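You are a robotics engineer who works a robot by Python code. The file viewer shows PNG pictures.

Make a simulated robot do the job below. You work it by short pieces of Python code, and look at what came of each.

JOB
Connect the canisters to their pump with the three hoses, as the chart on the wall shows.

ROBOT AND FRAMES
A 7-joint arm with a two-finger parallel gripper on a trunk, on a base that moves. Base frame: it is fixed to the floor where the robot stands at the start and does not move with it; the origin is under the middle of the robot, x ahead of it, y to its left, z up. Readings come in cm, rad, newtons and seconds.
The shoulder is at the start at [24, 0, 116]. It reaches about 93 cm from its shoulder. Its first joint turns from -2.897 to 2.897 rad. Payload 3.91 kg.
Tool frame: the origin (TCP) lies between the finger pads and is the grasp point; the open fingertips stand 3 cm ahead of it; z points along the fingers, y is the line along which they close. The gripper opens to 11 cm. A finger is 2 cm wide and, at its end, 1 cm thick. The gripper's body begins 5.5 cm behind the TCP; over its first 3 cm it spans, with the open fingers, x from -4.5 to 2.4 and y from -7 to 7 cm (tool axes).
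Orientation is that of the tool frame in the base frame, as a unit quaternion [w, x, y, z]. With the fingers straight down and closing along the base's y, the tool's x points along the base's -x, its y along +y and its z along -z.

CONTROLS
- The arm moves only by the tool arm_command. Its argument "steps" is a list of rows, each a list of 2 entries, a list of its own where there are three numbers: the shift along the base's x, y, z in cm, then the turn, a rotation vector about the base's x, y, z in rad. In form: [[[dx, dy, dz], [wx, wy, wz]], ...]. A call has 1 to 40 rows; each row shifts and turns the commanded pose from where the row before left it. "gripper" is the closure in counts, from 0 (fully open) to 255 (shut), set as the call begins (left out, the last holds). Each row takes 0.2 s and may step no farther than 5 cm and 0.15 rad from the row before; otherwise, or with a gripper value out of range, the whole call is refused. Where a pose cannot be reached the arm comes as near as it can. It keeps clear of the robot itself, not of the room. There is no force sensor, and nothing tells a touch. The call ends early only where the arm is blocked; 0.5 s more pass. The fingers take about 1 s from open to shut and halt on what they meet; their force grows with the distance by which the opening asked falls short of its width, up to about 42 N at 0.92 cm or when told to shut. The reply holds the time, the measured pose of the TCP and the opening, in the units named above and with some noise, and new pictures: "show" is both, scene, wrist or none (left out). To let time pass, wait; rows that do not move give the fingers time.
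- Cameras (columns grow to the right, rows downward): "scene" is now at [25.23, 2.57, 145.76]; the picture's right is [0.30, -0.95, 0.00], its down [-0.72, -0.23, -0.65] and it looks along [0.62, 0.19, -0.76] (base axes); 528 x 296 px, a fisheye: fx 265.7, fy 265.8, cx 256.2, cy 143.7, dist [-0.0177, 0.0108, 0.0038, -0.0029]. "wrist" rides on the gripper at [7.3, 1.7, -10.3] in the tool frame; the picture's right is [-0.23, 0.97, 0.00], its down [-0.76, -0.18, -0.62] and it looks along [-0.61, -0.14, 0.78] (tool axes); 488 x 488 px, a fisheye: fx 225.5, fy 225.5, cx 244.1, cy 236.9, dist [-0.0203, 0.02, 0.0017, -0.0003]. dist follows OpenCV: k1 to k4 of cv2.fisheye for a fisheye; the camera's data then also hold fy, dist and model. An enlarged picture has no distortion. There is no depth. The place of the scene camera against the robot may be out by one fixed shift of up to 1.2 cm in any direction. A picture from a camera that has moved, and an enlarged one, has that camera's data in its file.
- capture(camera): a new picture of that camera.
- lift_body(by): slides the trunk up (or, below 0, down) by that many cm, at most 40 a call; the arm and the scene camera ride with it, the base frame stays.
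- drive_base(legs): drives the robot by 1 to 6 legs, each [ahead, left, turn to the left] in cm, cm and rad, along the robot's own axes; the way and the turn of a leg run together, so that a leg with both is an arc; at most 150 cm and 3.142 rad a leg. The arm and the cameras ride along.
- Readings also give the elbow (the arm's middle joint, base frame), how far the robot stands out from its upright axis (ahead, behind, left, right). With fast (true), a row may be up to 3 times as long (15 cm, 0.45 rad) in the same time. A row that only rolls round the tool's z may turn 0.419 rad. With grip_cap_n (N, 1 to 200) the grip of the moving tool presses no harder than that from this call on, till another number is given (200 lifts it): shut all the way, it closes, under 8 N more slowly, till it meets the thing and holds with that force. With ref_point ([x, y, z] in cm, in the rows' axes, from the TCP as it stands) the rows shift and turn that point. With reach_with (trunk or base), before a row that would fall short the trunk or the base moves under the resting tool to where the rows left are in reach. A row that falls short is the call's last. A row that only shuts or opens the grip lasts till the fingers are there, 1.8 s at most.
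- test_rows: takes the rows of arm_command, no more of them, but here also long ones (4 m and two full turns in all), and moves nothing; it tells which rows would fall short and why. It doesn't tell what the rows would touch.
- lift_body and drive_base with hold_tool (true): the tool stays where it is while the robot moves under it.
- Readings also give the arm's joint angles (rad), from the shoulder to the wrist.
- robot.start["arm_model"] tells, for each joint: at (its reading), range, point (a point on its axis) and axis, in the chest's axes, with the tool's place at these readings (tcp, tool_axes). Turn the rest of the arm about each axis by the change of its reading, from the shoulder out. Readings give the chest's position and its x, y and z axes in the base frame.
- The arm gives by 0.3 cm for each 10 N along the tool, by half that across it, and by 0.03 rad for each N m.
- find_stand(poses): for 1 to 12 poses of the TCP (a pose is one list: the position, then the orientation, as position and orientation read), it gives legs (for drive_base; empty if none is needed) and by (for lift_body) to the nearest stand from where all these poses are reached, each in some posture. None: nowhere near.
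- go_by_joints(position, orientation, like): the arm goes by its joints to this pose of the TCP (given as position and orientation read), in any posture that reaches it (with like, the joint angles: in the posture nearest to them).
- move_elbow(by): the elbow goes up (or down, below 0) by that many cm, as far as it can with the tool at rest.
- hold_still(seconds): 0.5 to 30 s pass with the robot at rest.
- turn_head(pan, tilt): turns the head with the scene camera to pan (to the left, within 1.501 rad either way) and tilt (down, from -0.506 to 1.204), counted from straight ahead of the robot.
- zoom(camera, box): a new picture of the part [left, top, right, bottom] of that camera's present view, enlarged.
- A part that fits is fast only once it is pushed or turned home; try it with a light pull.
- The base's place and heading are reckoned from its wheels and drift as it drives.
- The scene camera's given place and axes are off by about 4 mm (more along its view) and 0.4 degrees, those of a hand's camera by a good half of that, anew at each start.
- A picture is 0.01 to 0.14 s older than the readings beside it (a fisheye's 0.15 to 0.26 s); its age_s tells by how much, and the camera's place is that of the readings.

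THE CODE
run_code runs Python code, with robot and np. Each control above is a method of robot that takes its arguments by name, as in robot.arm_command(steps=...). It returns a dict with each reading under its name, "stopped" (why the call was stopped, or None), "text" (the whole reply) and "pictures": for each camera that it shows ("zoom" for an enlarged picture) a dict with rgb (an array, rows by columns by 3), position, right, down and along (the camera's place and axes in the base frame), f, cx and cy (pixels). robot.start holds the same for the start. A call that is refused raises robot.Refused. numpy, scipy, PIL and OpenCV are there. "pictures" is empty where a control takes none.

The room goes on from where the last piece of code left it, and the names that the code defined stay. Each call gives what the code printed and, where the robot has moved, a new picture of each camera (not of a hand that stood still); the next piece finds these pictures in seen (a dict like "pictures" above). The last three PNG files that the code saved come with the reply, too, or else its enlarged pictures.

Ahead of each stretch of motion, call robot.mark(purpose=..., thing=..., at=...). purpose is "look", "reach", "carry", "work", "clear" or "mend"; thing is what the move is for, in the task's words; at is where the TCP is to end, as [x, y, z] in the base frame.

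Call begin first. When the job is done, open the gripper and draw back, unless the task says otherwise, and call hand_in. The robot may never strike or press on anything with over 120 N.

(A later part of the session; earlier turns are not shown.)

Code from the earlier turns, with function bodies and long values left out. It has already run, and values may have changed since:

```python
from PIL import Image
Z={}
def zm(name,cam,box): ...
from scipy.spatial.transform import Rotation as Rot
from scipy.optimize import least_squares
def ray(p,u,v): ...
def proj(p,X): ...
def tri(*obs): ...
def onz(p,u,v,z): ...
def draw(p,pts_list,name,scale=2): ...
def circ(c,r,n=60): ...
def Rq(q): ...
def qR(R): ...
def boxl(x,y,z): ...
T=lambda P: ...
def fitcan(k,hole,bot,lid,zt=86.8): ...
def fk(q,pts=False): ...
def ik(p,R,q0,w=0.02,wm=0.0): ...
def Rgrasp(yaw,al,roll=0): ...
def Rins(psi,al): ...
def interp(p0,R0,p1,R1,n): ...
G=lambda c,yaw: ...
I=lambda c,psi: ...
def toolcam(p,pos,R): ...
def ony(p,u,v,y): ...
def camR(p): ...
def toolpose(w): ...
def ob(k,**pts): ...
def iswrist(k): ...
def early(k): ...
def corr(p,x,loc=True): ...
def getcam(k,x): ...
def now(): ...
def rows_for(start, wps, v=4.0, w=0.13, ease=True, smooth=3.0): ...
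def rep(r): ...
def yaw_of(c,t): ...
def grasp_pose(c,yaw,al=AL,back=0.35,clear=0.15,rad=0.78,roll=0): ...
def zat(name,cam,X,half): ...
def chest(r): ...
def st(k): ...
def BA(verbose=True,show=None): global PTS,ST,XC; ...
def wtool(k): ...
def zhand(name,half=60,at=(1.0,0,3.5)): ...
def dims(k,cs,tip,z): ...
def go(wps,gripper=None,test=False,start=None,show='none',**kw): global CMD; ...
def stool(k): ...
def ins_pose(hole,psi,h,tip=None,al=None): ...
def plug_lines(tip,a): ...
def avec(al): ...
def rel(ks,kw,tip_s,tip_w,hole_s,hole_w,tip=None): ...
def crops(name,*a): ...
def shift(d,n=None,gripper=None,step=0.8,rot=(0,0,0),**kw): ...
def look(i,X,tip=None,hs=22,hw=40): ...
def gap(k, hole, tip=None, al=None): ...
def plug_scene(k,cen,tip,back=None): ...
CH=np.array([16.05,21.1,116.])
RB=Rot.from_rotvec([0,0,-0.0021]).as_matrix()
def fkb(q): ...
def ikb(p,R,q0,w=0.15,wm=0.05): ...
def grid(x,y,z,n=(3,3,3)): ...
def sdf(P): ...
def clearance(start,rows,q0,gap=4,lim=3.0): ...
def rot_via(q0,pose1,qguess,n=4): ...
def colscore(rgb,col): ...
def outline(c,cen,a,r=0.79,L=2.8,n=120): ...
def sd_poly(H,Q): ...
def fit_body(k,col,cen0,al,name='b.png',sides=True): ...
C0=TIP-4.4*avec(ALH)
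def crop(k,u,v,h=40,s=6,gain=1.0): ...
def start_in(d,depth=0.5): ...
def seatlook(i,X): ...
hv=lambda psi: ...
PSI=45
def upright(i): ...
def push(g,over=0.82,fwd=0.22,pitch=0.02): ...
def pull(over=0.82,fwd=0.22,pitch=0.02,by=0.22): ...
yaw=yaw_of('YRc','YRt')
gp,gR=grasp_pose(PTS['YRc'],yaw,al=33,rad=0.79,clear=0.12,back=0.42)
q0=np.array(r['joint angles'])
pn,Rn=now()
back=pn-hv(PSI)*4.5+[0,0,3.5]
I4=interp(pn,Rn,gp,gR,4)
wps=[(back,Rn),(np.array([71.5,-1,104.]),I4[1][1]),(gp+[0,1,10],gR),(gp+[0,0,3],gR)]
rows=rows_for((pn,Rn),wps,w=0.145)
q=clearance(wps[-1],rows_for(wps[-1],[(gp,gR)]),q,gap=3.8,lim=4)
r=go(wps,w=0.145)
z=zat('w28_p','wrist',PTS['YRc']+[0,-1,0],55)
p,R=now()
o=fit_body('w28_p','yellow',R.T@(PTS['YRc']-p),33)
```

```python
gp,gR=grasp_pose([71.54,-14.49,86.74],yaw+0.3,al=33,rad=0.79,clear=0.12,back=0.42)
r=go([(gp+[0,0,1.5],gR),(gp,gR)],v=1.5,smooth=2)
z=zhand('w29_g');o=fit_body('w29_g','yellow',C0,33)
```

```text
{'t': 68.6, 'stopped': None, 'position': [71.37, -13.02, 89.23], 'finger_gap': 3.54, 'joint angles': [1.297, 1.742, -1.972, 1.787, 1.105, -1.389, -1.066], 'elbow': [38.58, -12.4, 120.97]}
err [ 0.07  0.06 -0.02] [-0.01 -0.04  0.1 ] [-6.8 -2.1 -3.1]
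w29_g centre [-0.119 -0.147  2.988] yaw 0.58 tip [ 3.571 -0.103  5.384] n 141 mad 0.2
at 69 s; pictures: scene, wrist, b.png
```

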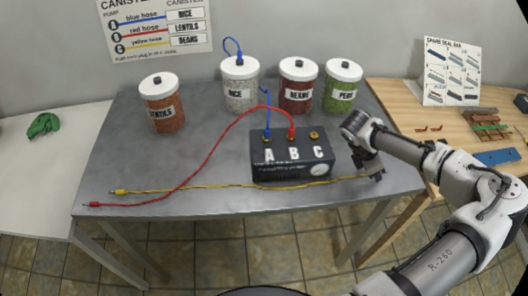

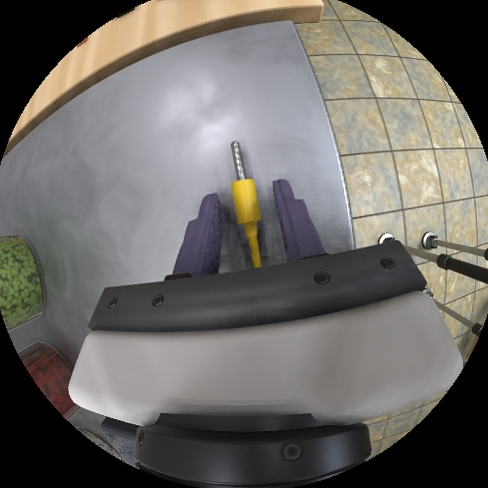

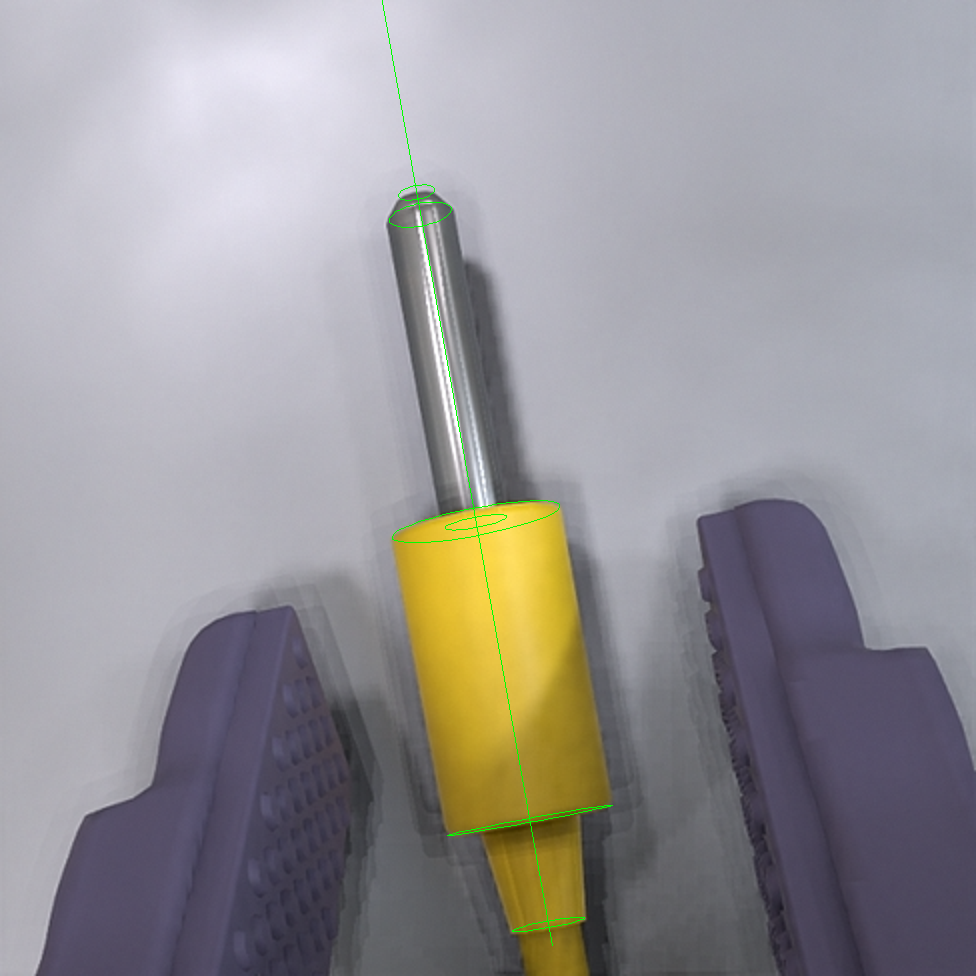

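```python
r=shift([0.05,0,-0.25],n=1)
r=robot.arm_command(steps=[[[0,0,0],[0,0,0]]],gripper=255);rep(r)
z=zhand('w30_g')
def held(k,tip_px,f1,f2,al):
    # tip in the tool frame from its pixel and the two shoulder corners, scaled by the plug's known size
    c=wtool(k);a=avec(al);nrm=np.array([-a[2],0,a[0]])
    def at(dep): return [(lambda o,d:o+d*(nrm@(np.array([0,0,dep])-o))/(nrm@d))(*ray(c,*uv)) for uv in (tip_px,f1,f2)]
    for dep in (2.6,2.8,3.0):
        t,A,B=at(dep);print(dep,t.round(3),'dia',np.linalg.norm(A-B).round(3),'pin',np.linalg.norm(t-(A+B)/2).round(3))
held('w7_p',(210.5,88),(200.3,264.5),(285.8,247.5),33)
TIP=np.array([3.72,0.0,5.21]);ALH=33
draw(wtool('w30_g'),[(l,'lime') for l in plug_lines(TIP,avec(ALH))],'b.png')
```

```text
{'t': 69.3, 'stopped': None, 'position': [71.37, -12.91, 89.04], 'finger_gap': 3.54, 'joint angles': [1.293, 1.738, -1.974, 1.782, 1.103, -1.389, -1.066], 'elbow': [38.68, -12.21, 120.58]}
{'t': 70.2, 'stopped': None, 'position': [71.34, -12.87, 89.04], 'finger_gap': 1.42, 'joint angles': [1.292, 1.738, -1.974, 1.784, 1.101, -1.391, -1.063], 'elbow': [38.68, -12.21, 120.58]}
2.6 [3.766 0.01  5.045] dia 1.578 pin 2.98
2.8 [ 3.726 -0.006  5.22 ] dia 1.595 pin 3.014
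3.0 [ 3.686 -0.022  5.394] dia 1.613 pin 3.048
at 70 s; pictures: scene, wrist, b.png
```

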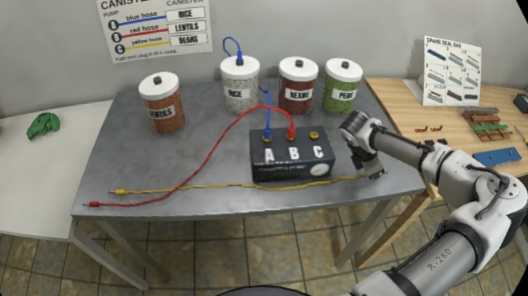

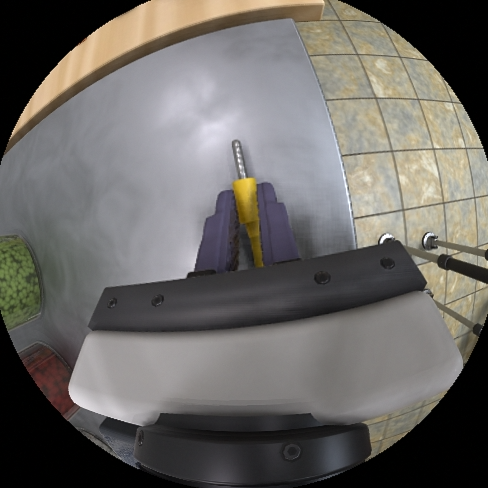

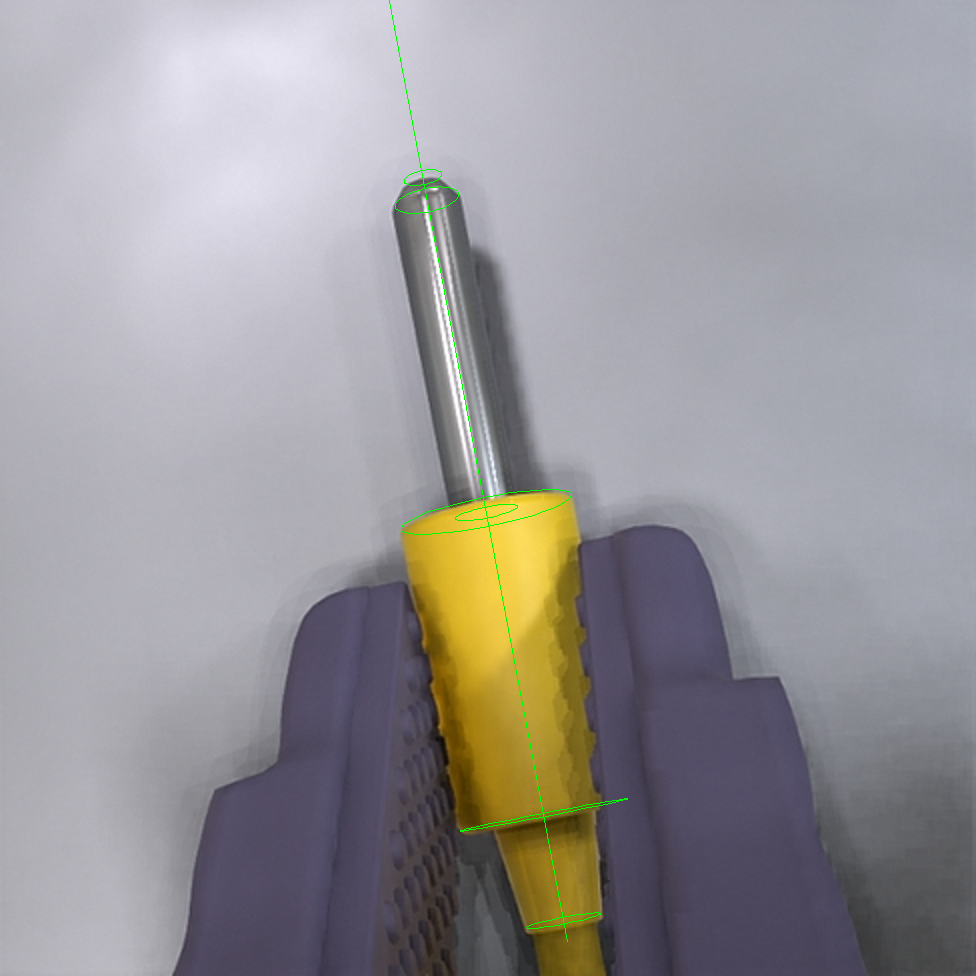

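```python
TIP=np.array([3.66,0.0,5.2]);ALH=33;PSI=45
pp,Rp=ins_pose(PTS['C'],PSI,0.8)
q0=np.array(r['joint angles']);pn,Rn=now();I4=interp(pn,Rn,pp,Rp,4)
wps=[(pn+[0,0,4],Rn),(np.array([72,-10.5,99.]),I4[0][1]),(np.array([73,-6,104.]),I4[1][1]),(np.array([75,-0.5,105.5]),I4[2][1]),(pp+[0,0,2.5],Rp),(pp,Rp)]
rows=rows_for((pn,Rn),wps,w=0.145);q=clearance((pn,Rn),rows,q0,gap=1.5,lim=4);print(robot.test_rows(steps=rows)['text'])
q=clearance(wps[-1],rows_for(wps[-1],[(pp+[0,0,-3.8],Rp)]),q,gap=1.5,lim=4)
p,R=pn,Rn;m=[]
for d,w in rows:
    p=p+d;R=Rot.from_rotvec(w).as_matrix()@R;s=sdf((p+R@TIP)[None]);m.append(round(float(min(s['pump'][0],s['sock'][0],s['table'][0])),1))
print('tip clearance',m)
```

```text
17 {('bump', 'pump'): (3.8, 0), ('wrist', 'pump'): (3.5, 0), ('fing', 'table'): (0.9, 0)}
q end [ 1.54  1.18 -1.33  1.85  1.8  -1.05 -0.64] elbow [ 30. -12. 103.] min marg [1.32 0.41 0.62 0.72 1.03 0.54 1.87]
every row is in reach
4 {('fing', 'pump'): (1.7, 3), ('fing', 'sock'): (0.4, 3), ('fing', 'plugB'): (3.8, 1)}
q end [ 1.55  1.12 -1.37  1.84  1.75 -1.04 -0.69] elbow [ 30. -11. 101.] min marg [1.31 0.99 1.19 0.72 1.07 0.95 2.31]
tip clearance [1.6, 3.1, 5.1, 6.8, 8.0, 9.2, 10.3, 10.9, 9.0, 7.2, 5.6, 4.7, 4.4, 3.1, 2.1, 1.3, 0.7]
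at 70 s; pictures: scene, wrist
```

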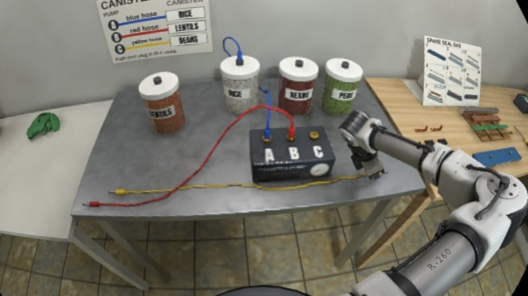

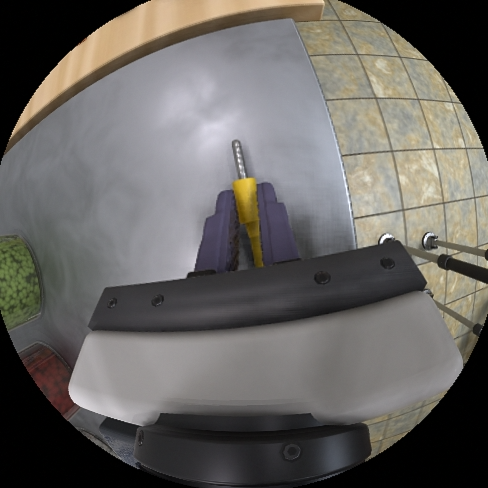

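```python
robot.mark(purpose='carry',thing='yellow hose, plug to pump socket C',at=(pp+[0,0,-3.8]).round(1).tolist())
r=go(wps,w=0.145)
def aim(i,X):
    look(i,X);upright(i)
    p,R=now();a=proj(getcam(f's{i}_h',XC),p+R@TIP);b=proj(getcam(f'w{i}_g',XC),p+R@TIP)
    crops('c.png',(f's{i}_h',a[0],a[1]+10,40,6,1.5),(f'w{i}_g',b[0],b[1]-25,80,3,1.5))
aim(31,PTS['C'])
```

```text
{'t': 74.0, 'stopped': None, 'position': [76.95, 3.54, 102.15], 'finger_gap': 1.42, 'joint angles': [1.569, 1.288, -1.429, 1.855, 1.902, -0.932, -0.684], 'elbow': [29.35, -13.71, 106.24]}
err [-0.02 -0.06 -0.26] [-0.15 -0.03 -0.19] [  2.8 -11.6  -4.9]
model tip px [260.038 272.457] [252.536 273.039] tip [78.83  5.2  96.2 ] hole px [256.34 284.72] [250.057 228.888]
at 75 s; pictures: scene, wrist, a.png, b.png, c.png
```

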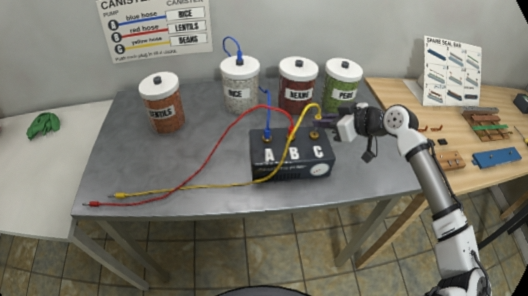

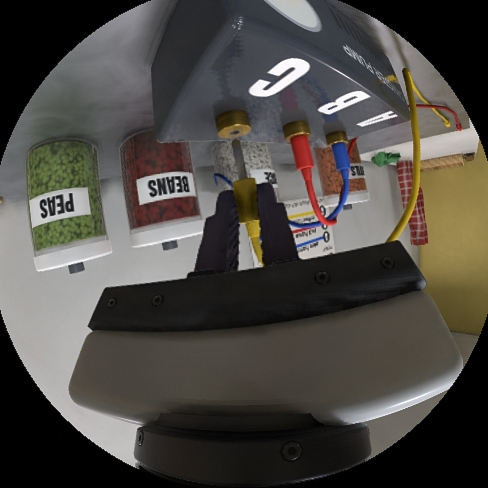

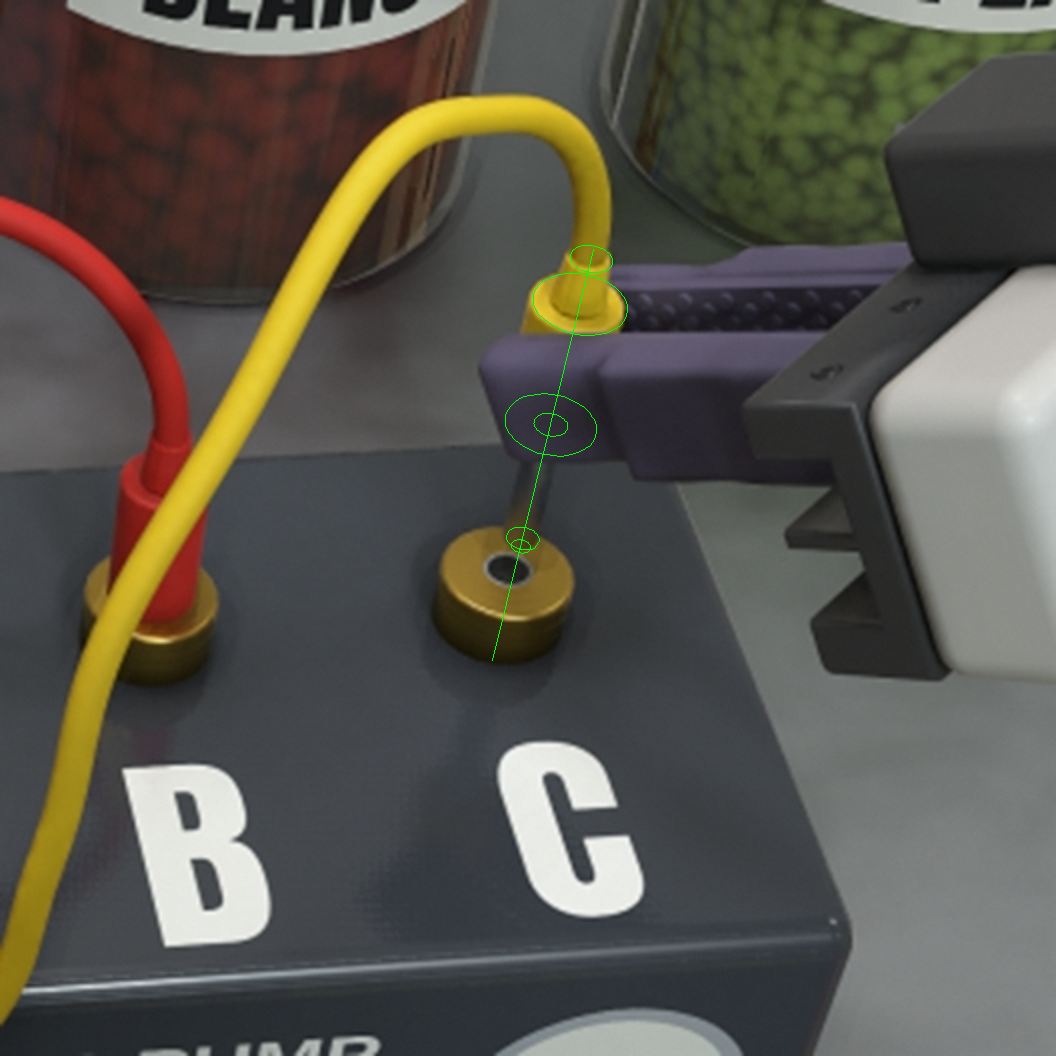

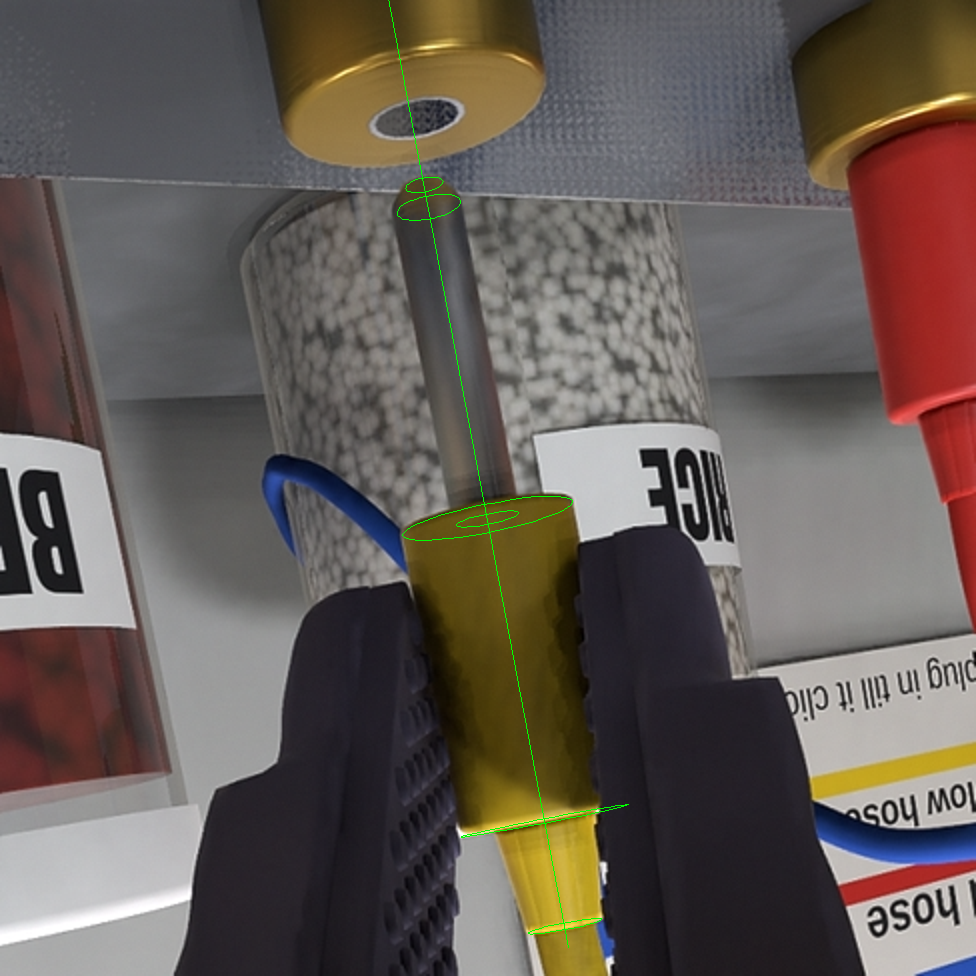

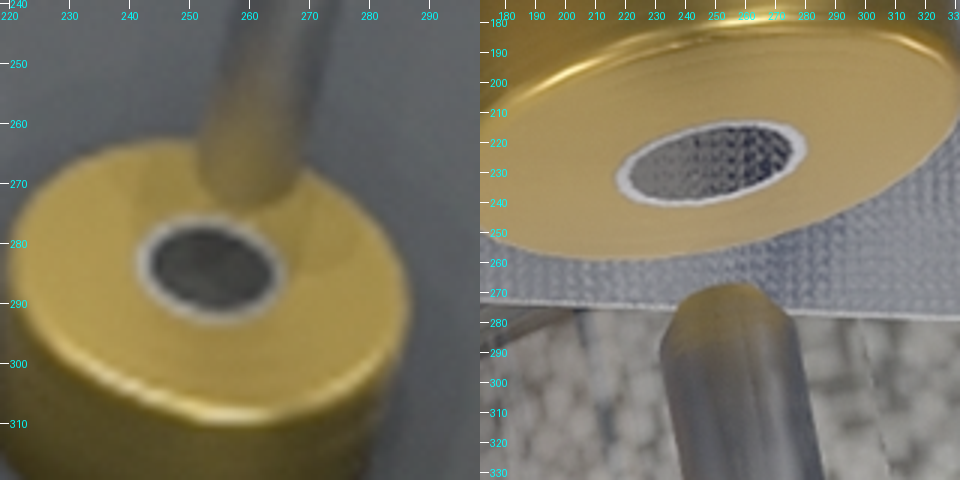

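```python
d=rel('s31_h','w31_g',(259,271),(251.5,272),(253.7,284.4),(248.5,227))
def start_in(d,depth=0.5):
    p,R=now();e=-0.75*Rot.from_matrix(R@Rp.T).as_rotvec();e[2]=0
    tot=-d[2]+depth
    rows=[[[d[0]*.7,d[1]*.7,-0.03],(e*.7).tolist()],[[d[0]*.3,d[1]*.3,-0.07],(e*.3).tolist()]];n=int(np.ceil((tot-0.1)/0.25))
    rows+=[[[0,0,-(tot-0.1)/n],[0,0,0]]]*n
    r=robot.arm_command(steps=[[[float(x) for x in a],b] for a,b in rows],ref_point=(R@TIP).tolist());rep(r);return r
```

```text
scene shift [-0.05 -0.04 -0.04] hole-tip: full [-0.033  0.085 -0.613] [0.03, 0.03] bearings [-0.012  0.081] lateral [0.074 0.07 ]
at 75 s; pictures: none, as the robot has not moved
```

```python
robot.mark(purpose='work',thing='yellow hose, plug into pump socket C',at=(now()[0]+[0,.08,-3.6]).round(1).tolist())
r=start_in([-0.02,0.083,-0.61])
look(32,PTS['C'],tip=TIP-0.5*avec(ALH))
```

```text
{'t': 79.0, 'stopped': None, 'position': [77.1, 3.66, 101.16], 'finger_gap': 1.42, 'joint angles': [1.569, 1.276, -1.445, 1.854, 1.883, -0.93, -0.684], 'elbow': [29.69, -13.6, 105.89]}
model tip px [263.664 269.864] [253.78  273.983] tip [78.75  5.26 95.63] hole px [264.155 269.27 ] [252.181 275.464]
at 79 s; pictures: scene, wrist, 399_zoom.png, 402_zoom.png
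```

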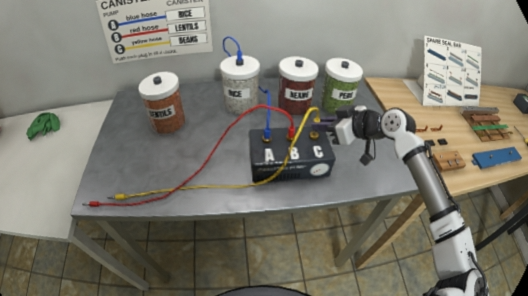

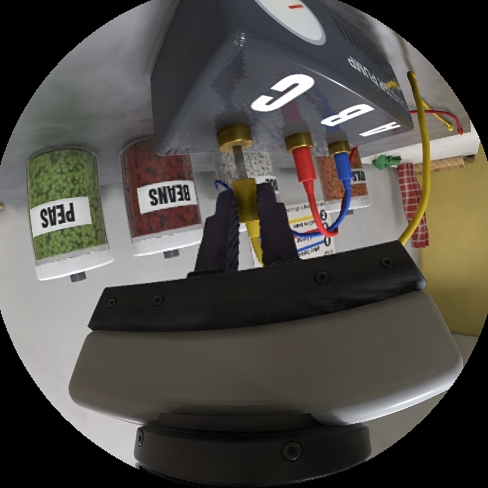

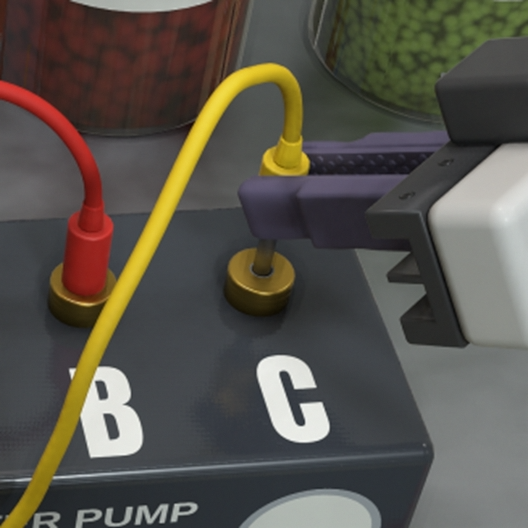

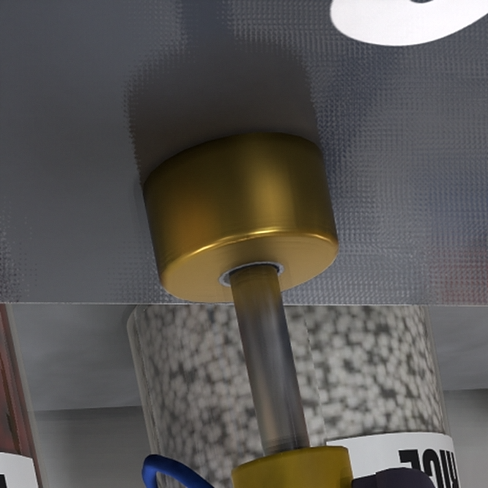

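```python
g=gap('w32_g',(252,275));print(g)
r=push(g[0]);seatlook(33,PTS['C'])
```

```text
(np.float64(2.4825330064598683), array([-0.001,  0.025,  0.002]))
{'t': 81.0, 'stopped': None, 'position': [77.05, 3.66, 98.55], 'finger_gap': 1.42, 'joint angles': [1.576, 1.257, -1.494, 1.845, 1.876, -0.894, -0.723], 'elbow': [29.18, -13.46, 104.9]}
model tip px [259.608 272.289] [248.57  261.537] tip [78.81  5.11 95.7 ] hole px [255.861 274.161] [257.235 256.091]
[77.1   3.46 98.59] [10.7 -2.1 -3.1]
at 81 s; pictures: scene, wrist, b.png, a.png
```

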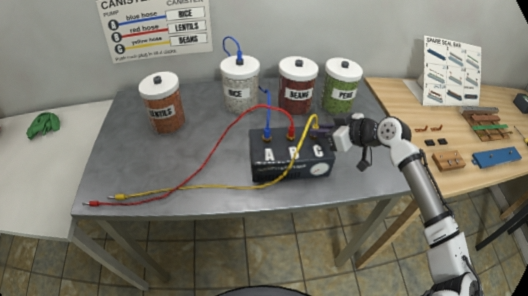

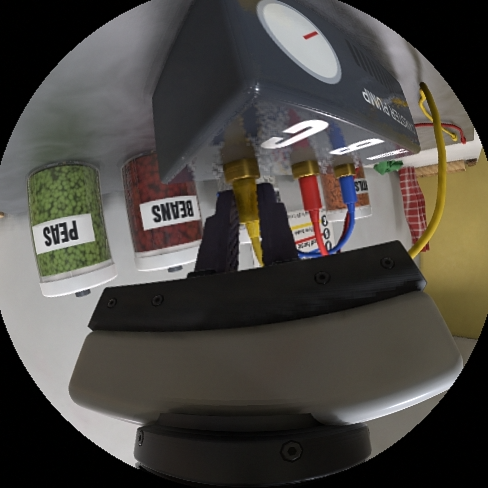

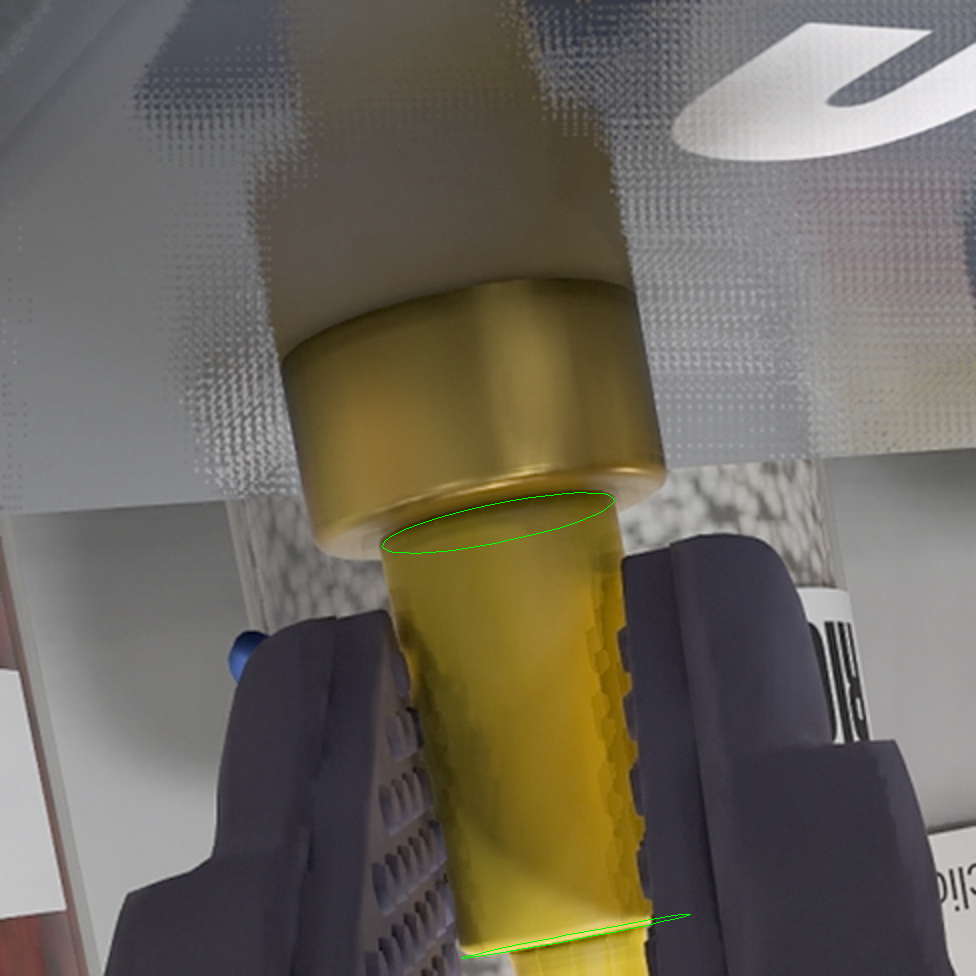

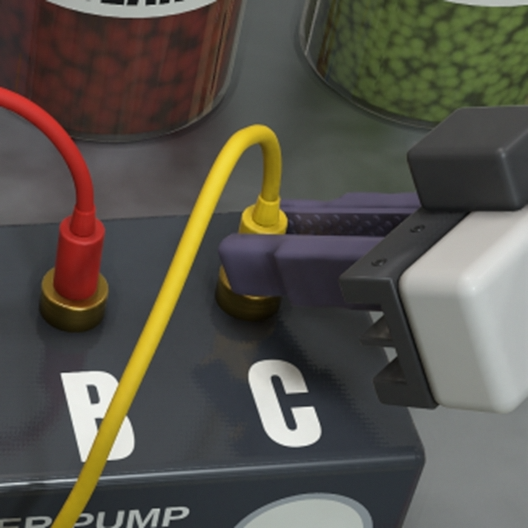

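```python
r=pull();seatlook(34,PTS['C'])
z=zat('s34_L','scene',[61,62,86.7],38);Image.fromarray(z['rgb']).save('c.png')
```

```text
{'t': 81.9, 'stopped': None, 'position': [77.05, 3.63, 98.55], 'finger_gap': 1.42, 'joint angles': [1.581, 1.251, -1.487, 1.848, 1.876, -0.901, -0.724], 'elbow': [28.88, -13.13, 104.39]}
model tip px [259.891 272.174] [248.57  261.537] tip [78.75  5.17 95.69] hole px [257.446 272.756] [251.572 257.995]
[77.04  3.51 98.58] [ 9.5 -3.6 -2.9]
at 82 s; pictures: scene, wrist, b.png, a.png, c.png
```

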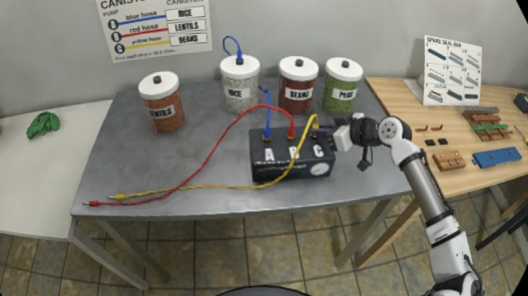

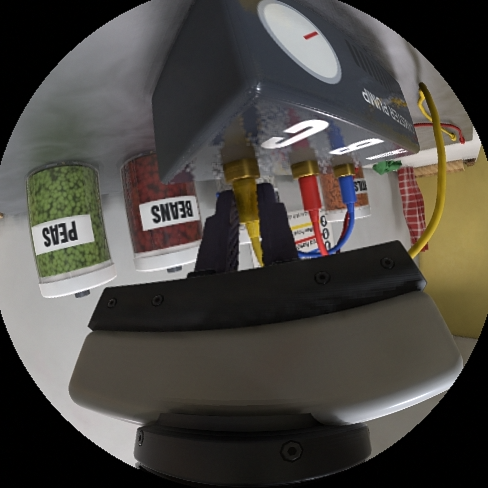

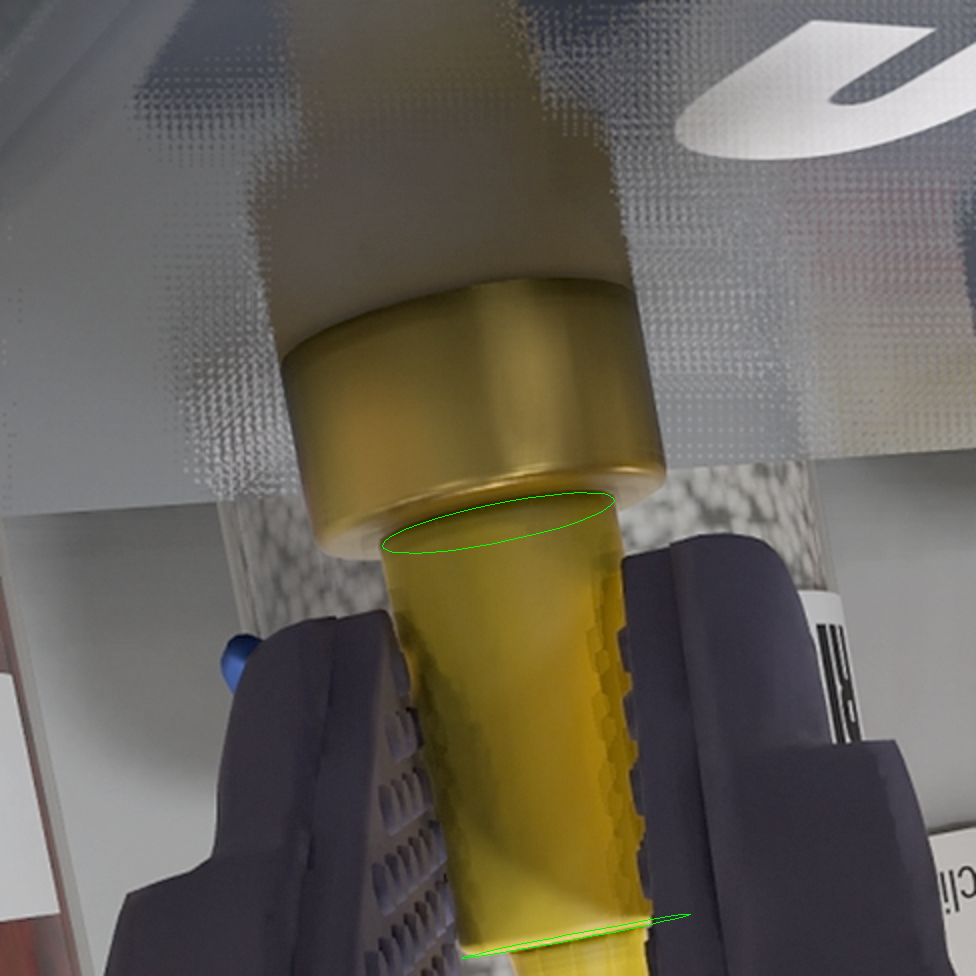

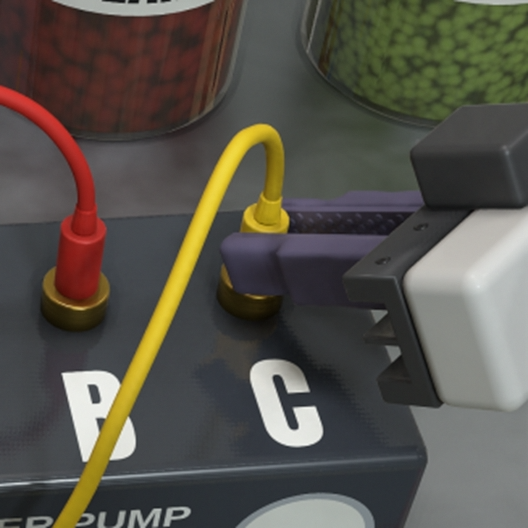

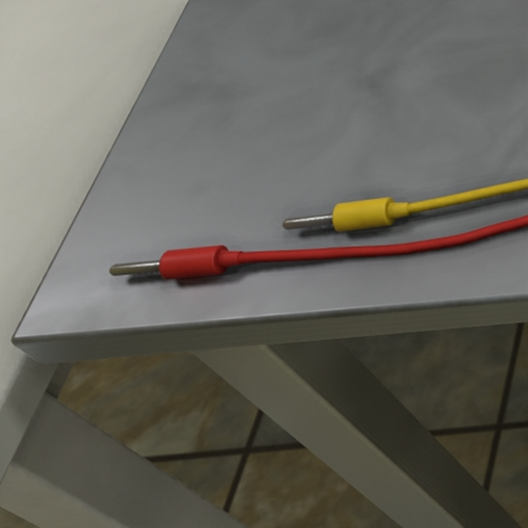

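```python
EXTRA=['RICE','A','B','C']
cen,yaw=plug_scene('s34_L',(194,262),(110,270),(240,258))
cenY,yawY=plug_scene('s34_L',(364,214),(283,225),(408,208))
gp,gR=grasp_pose(cen,yaw,al=33,rad=0.79,clear=0.12,back=0.42)
q0=np.array(r['joint angles']);pn,Rn=now()
back=pn-hv(PSI)*5+[0,-1,4]
via=rot_via(q0,(gp+[0,0,12],gR),[0.0,1.3,-1.5,1.8,1.5,-1.3,2.6],n=5)
for v in via:print(v[0],v[1][:,0],v[1][:,2])
wps=[(back,Rn),(np.array([71,0,114.]),Rn),(np.array([69,16,116.]),via[0][1]),(np.array([67,31,115.]),via[1][1]),(np.array([64,45,112.]),via[2][1]),(np.array([62,57,107.]),via[3][1]),(gp+[0,0,10],gR),(gp+[0,0,3],gR)]
rows=rows_for((pn,Rn),wps,w=0.145,v=4.5);q=clearance((pn,Rn),rows,q0,gap=3.5,lim=6);print(robot.test_rows(steps=rows)['text'])
q=clearance(wps[-1],rows_for(wps[-1],[(gp,gR)]),q,gap=3.5,lim=6)
```

```text
[59.837 67.617 86.7  ] [59.353 71.995 86.7  ] 4.404218677107975 96.11555514479309
[62.855 59.396 86.7  ] [62.145 63.708 86.7  ] 4.370584039769195 99.3587363122517
goal q [ 0.09  2.05 -1.9   1.85  2.06 -0.58  3.  ] 0.0
[80.07  17.906 98.576] [-0.786 -0.095 -0.611] [ 0.403  0.671 -0.623]
[79.388 31.977 98.512] [-0.975  0.151 -0.163] [ 0.222  0.682 -0.697]
[75.461 44.999 98.773] [-0.871  0.417  0.26 ] [ 0.081  0.645 -0.76 ]
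[68.849 56.477 99.569] [-0.54   0.677  0.5  ] [-0.01   0.589 -0.808]
28 {('body', 'pump'): (5.5, 0), ('fing', 'pump'): (2.1, 0), ('fing', 'sock'): (1.1, 0), ('fing', 'plugB'): (3.9, 0), ('fing', 'plugC'): (0.8, 0), ('fing', 'table'): (3.1, 27)}
q end [-0.04  2.02 -2.16  1.84  2.03 -0.36  3.  ] elbow [ 59.  25. 130.] min marg [1.18 0.14 0.41 0.35 0.7  0.91 0.  ]
every row is in reach
4 {('fing', 'table'): (0.1, 3)}
q end [-0.09  1.99 -2.24  1.82  2.02 -0.29  3.  ] elbow [ 59.  27. 129.] min marg [2.77 0.15 0.32 0.73 0.84 1.66 0.  ]
at 82 s; pictures: scene, wrist
```

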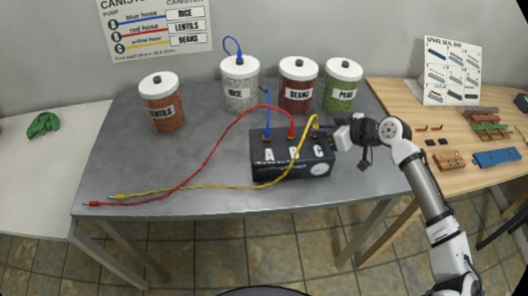

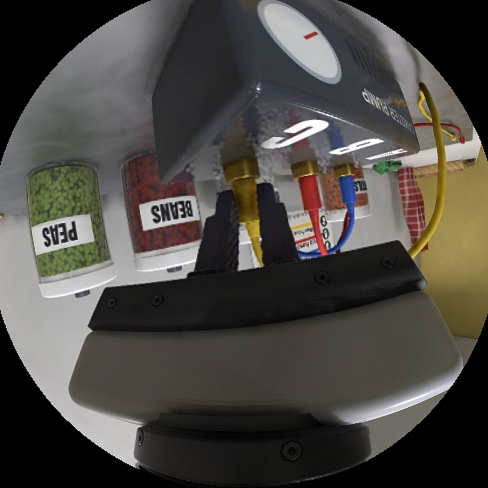

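```python
def scan(pose,dx=0,dy=0,q=(0.0,1.3,-1.5,1.8,1.5,-1.3,2.6)):
    p,R=pose;p=RB.T@(p-CH-[dx,dy,0]);R=RB.T@R;q=np.array(q)
    for ez in (-20,-12,-4,4,12):
        def res(x):
            a,B,P,_=fk(x,True);return np.r_[a-p,20*Rot.from_matrix(B@R.T).as_rotvec(),P[3,2]-ez]
        s=least_squares(res,q);q=s.x;print('   elbow',(fk(q,True)[2][3]+CH+[dx,dy,0]).round(0),q.round(2),round(s.cost,2))
for dx,dy in [(0,0),(-8,0),(-6,15),(0,20)]:
    print(dx,dy,'red L');scan((gp,gR),dx,dy)
print('yellow L');scan(grasp_pose(cenY,yawY,al=33))
print('red L, lean 25');scan(grasp_pose(cen,yaw,al=25))
```

```text
0 0 red L
   elbow [56. 21. 96.] [ 0.12  0.96 -1.32  1.82  1.09 -1.34  2.98] 0.0
   elbow [ 60.  19. 104.] [ 0.16  1.23 -1.56  1.82  1.27 -1.09  3.09] 0.0
   elbow [ 62.  19. 112.] [ 0.14  1.48 -1.75  1.82  1.43 -0.85  3.16] 0.0
   elbow [ 62.  22. 120.] [ 0.08  1.72 -1.94  1.82  1.61 -0.6   3.18] 0.0
   elbow [ 60.  26. 128.] [-0.07  1.97 -2.21  1.82  1.95 -0.32  3.05] 0.0
-8 0 red L
   elbow [48. 23. 96.] [ 0.04  0.94 -1.14  1.58  1.12 -1.39  2.75] 0.0
   elbow [ 52.  20. 104.] [ 0.13  1.22 -1.47  1.58  1.38 -1.11  2.84] 0.0
   elbow [ 54.  20. 112.] [ 0.12  1.47 -1.72  1.58  1.62 -0.86  2.86] 0.0
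   elbow [ 54.  22. 120.] [ 0.05  1.72 -1.98  1.58  1.94 -0.61  2.78] 0.0
   elbow [ 51.  28. 128.] [-0.12  1.98 -2.34  1.58  2.64 -0.37  2.35] 0.0
-6 15 red L
   elbow [47. 23. 96.] [ 0.55  0.97 -1.41  1.95  1.27 -1.38  2.73] 0.0
   elbow [ 50.  21. 104.] [ 0.57  1.23 -1.6   1.95  1.44 -1.12  2.79] 0.0
   elbow [ 52.  20. 112.] [ 0.55  1.48 -1.76  1.95  1.59 -0.87  2.81] 0.0
   elbow [ 53.  23. 120.] [ 0.48  1.72 -1.94  1.95  1.8  -0.63  2.76] 0.0
   elbow [ 53.  27. 128.] [ 0.34  1.96 -2.16  1.95  2.2  -0.37  2.52] 0.0
0 20 red L
   elbow [50. 22. 96.] [ 0.79  0.98 -1.57  2.2   1.27 -1.36  2.8 ] 0.0
   elbow [ 53.  20. 104.] [ 0.77  1.24 -1.69  2.2   1.39 -1.11  2.86] 0.0
   elbow [ 55.  20. 112.] [ 0.73  1.48 -1.81  2.2   1.49 -0.87  2.9 ] 0.0
   elbow [ 56.  22. 120.] [ 0.65  1.72 -1.94  2.2   1.61 -0.62  2.91] 0.0
   elbow [ 57.  27. 128.] [ 0.53  1.96 -2.11  2.2   1.82 -0.36  2.83] 0.0
yellow L
   elbow [55. 14. 96.] [ 0.36  0.96 -1.37  1.9   1.22 -1.37  2.8 ] 0.0
   elbow [ 59.  12. 104.] [ 0.39  1.23 -1.58  1.9   1.39 -1.11  2.87] 0.0
   elbow [ 61.  12. 112.] [ 0.36  1.48 -1.76  1.9   1.55 -0.86  2.9 ] 0.0
   elbow [ 61.  14. 120.] [ 0.3   1.72 -1.94  1.9   1.76 -0.62  2.87] 0.0
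   elbow [ 60.  19. 128.] [ 0.16  1.97 -2.18  1.9   2.16 -0.35  2.64] 0.0
red L, lean 25
   elbow [56. 24. 96.] [ 0.01  0.95 -1.23  1.76  1.04 -1.53  2.99] 0.0
   elbow [ 60.  22. 104.] [ 0.08  1.22 -1.49  1.76  1.26 -1.27  3.11] 0.0
   elbow [ 62.  22. 112.] [ 0.07  1.47 -1.7   1.76  1.44 -1.03  3.17] 0.0
   elbow [ 62.  24. 120.] [ 0.02  1.71 -1.91  1.76  1.64 -0.78  3.18] 0.0
   elbow [ 59.  28. 128.] [-0.12  1.97 -2.18  1.76  1.96 -0.51  3.07] 0.0
at 82 s; pictures: none, as the robot has not moved
```

```python
for n,psi in (('LEN',62),('BEANS',22)):
    print(n);scan(ins_pose(PTS[n],psi,1),-7.5,0,q=(0.6,1.4,-1.2,1.0,1.5,-0.9,0))
robot.mark(purpose='clear',thing='yellow hose, plug in pump socket C',at=[73,-1,113])
r=robot.arm_command(steps=[[[0,0,0],[0,0,0]]],gripper=172);rep(r)
r=go([(back,Rn),(np.array([73,-1,113.]),Rn)])
robot.mark(purpose='reach',thing='red hose, left plug',at=gp.round(1).tolist())
r=robot.drive_base(legs=[[-7.5,0,0]]);print(r['text'])
z=zat('s35_L','scene',[61,62,86.7],36);z=zat('s35_pump','scene',PTS['B']+[0,0,2],36);z=zat('s35_len','scene',PTS['LEN'],30)
```

```text
LEN
   elbow [50. 28. 99.] [-0.2   0.99  0.    1.24  0.7  -1.32 -0.65] 16.08
   elbow [ 52.  28. 105.] [-0.2   1.15  0.    1.    0.71 -1.39 -0.71] 1.05
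   elbow [ 51.  37. 112.] [-0.55  1.4   0.93  0.88 -0.08 -1.52 -1.11] 0.0
   elbow [ 49.  40. 120.] [-0.64  1.68  1.58  0.88 -0.69 -1.41 -1.38] 0.0
   elbow [ 49.  36. 128.] [-0.53  1.97  2.29  0.88 -1.32 -1.14 -1.56] 0.0
BEANS
   elbow [ 50.  12. 100.] [ 0.3   1.01  0.    1.18  0.56 -1.17 -0.55] 22.72
   elbow [ 52.  11. 105.] [ 0.3   1.17  0.    0.95  0.58 -1.22 -0.6 ] 3.35
   elbow [ 51.   5. 112.] [ 0.51  1.38 -0.62  0.7   1.12 -1.06 -0.52] 0.0
   elbow [ 49.   2. 120.] [ 0.66  1.69 -1.61  0.7   2.12 -0.72 -0.54] 0.0
   elbow [ 50.   9. 128.] [ 0.4   2.   -2.88  0.7   3.82 -0.65 -1.18] 0.0
{'t': 82.7, 'stopped': None, 'position': [76.89, 3.91, 98.77], 'finger_gap': 3.58, 'joint angles': [1.581, 1.25, -1.484, 1.848, 1.881, -0.904, -0.721], 'elbow': [28.88, -13.13, 104.39]}
{'t': 84.6, 'stopped': None, 'position': [72.77, -0.92, 112.82], 'finger_gap': 3.58, 'joint angles': [1.644, 1.415, -1.243, 1.84, 2.084, -1.105, -0.667], 'elbow': [26.19, -14.8, 111.75]}
err [-0.1   0.03 -0.11] [-0.23  0.08 -0.18] [0.4 2.1 3.5]
t: 86.0
position: [65.56, -0.95, 113.05]
orientation: [0.444, -0.336, 0.811, 0.18]
finger_gap: 3.58
joint angles: [1.644, 1.414, -1.243, 1.84, 2.082, -1.103, -0.667]
elbow: [19.01, -14.54, 111.67]
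trunk travel left (down, up): [-67.7, 0.5]
robot x, y, heading: [-5.8, 21.43, 0.001]
stands out: [75.0, 34.0, 34.0, 43.1]
chest position: [8.55, 21.19, 116.15]
chest axes: [[1.0, -0.0018, 0.0006], [0.0018, 1.0, 0.0], [-0.0006, 0.0, 1.0]]
head pan, tilt: [0.0, 0.819]
at 86 s; pictures: scene, wrist, 435_zoom.png, 438_zoom.png, 441_zoom.png
```

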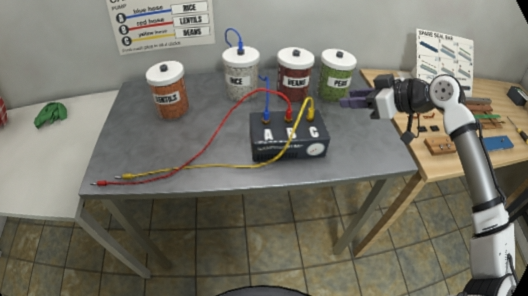

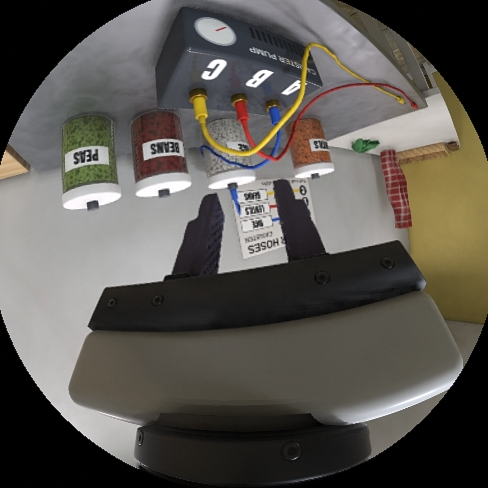

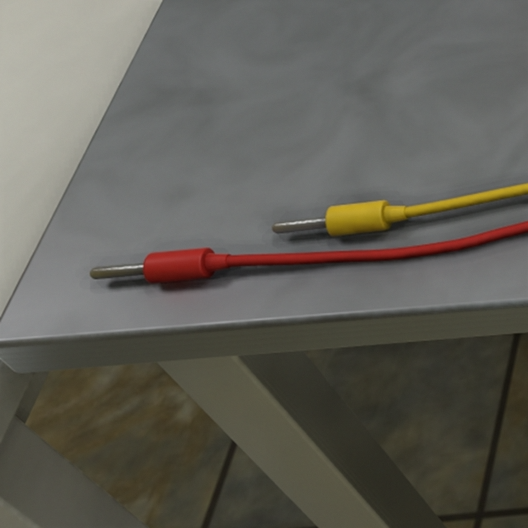

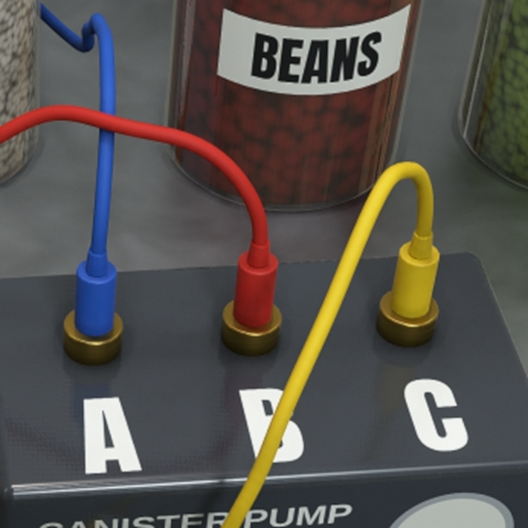

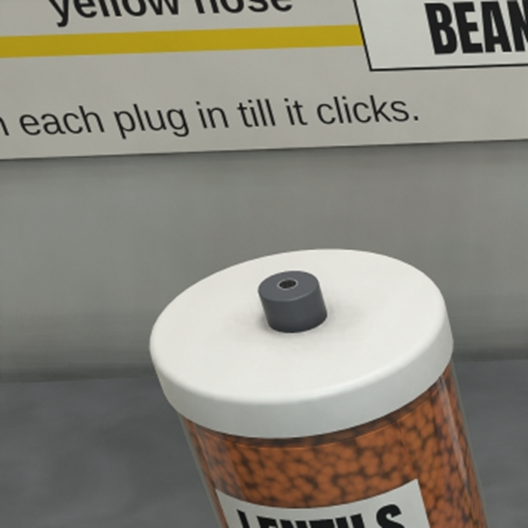

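```python
print(onz(getcam('s35_len',XC),287,284,PTS['LEN'][2]),PTS['LEN'])
cen2,yaw2=plug_scene('s35_L',(178,265),(90,274),(228,261));print(cen,yaw)
CH=np.array([8.55,21.15,116.15])
gp,gR=grasp_pose((cen+cen2)/2,(yaw+yaw2)/2,al=33,rad=0.79,clear=0.12,back=0.42)
q0=np.array(r['joint angles']);pn,Rn=now()
via=rot_via(q0,(gp+[0,0,12],gR),[0.12,1.47,-1.72,1.58,1.62,-0.86,2.86],n=5)
for v in via:print(v[0],v[1][:,0],v[1][:,2])
wps=[(np.array([65,14,115.]),via[0][1]),(np.array([64,29,114.]),via[1][1]),(np.array([63,44,111.]),via[2][1]),(np.array([61.5,57,106.]),via[3][1]),(gp+[0,0,10],gR),(gp+[0,0,3],gR)]
rows=rows_for((pn,Rn),wps,w=0.145,v=4.5);q=clearance((pn,Rn),rows,q0,gap=3.5,lim=6);t=robot.test_rows(steps=rows);print({k:v for k,v in t.items() if k!='pictures'})
q=clearance(wps[-1],rows_for(wps[-1],[(gp,gR)]),q,gap=3.5,lim=6)
```

```text
[ 94.535  51.777 104.599] [ 94.264  51.413 104.599]
[59.88  67.896 86.7  ] [59.322 72.2   86.7  ] 4.340392157318897 96.78361951257746
[59.837 67.617 86.7  ] 96.11555514479309
goal q [ 0.14  1.63 -1.57  1.62  1.75 -1.01  2.9 ] 0.0
[ 71.65   11.715 110.125] [-0.784 -0.066 -0.617] [ 0.428  0.662 -0.615]
[ 74.262  25.748 107.513] [-0.965  0.199 -0.171] [ 0.262  0.682 -0.683]
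[ 73.09   40.149 105.085] [-0.855  0.449  0.26 ] [ 0.119  0.657 -0.745]
[ 68.239  53.937 102.92 ] [-0.525  0.681  0.51 ] [ 0.01   0.604 -0.797]
23 {('fing', 'table'): (3.1, 22)}
q end [ 0.1   1.68 -1.85  1.61  1.84 -0.73  2.84] elbow [ 55.  21. 119.] min marg [1.23 0.26 0.71 0.47 0.73 0.9  0.16]
{'stopped': None, 'text': 'every row is in reach', 'every row is in reach': ''}
4 {('fing', 'table'): (0.1, 3)}
q end [ 0.09  1.61 -1.86  1.59  1.77 -0.72  2.85] elbow [ 55.  21. 116.] min marg [2.77 0.5  0.71 0.96 1.04 1.28 0.15]
at 86 s; pictures: scene, wrist
```

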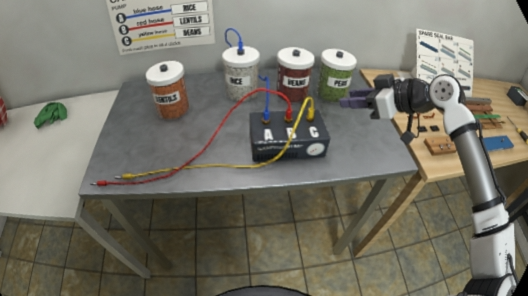

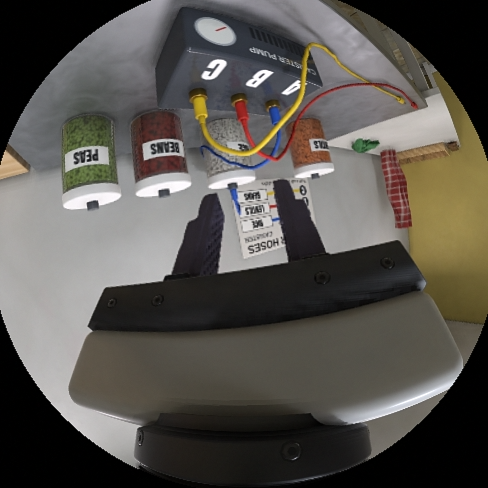

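```python
r=go(wps,w=0.145,v=4.5)
z=zat('w36_p','wrist',cen2+[0,1,0],55)
p,R=now();o=fit_body('w36_p','red',R.T@(cen2-p),33);print(p+R@o[0],cen2)
Image.fromarray(Z['w36_p']['rgb']).save('a.png')
```

```text
{'t': 90.9, 'stopped': None, 'position': [59.88, 66.2, 91.98], 'finger_gap': 3.58, 'joint angles': [0.059, 1.78, -1.969, 1.613, 1.99, -0.62, 2.786], 'elbow': [54.08, 22.4, 122.69]}
err [-0.16  0.08  0.11] [-0.15 -0.05 -0.11] [-0.9  5.  -0. ]
w36_p centre [-2.24   0.303  5.29 ] yaw -0.01 tip [1.45  0.303 7.686] n 134 mad 0.29
[60.029 67.357 86.54 ] [59.88  67.896 86.7  ]
at 91 s; pictures: scene, wrist, b.png, a.png
```

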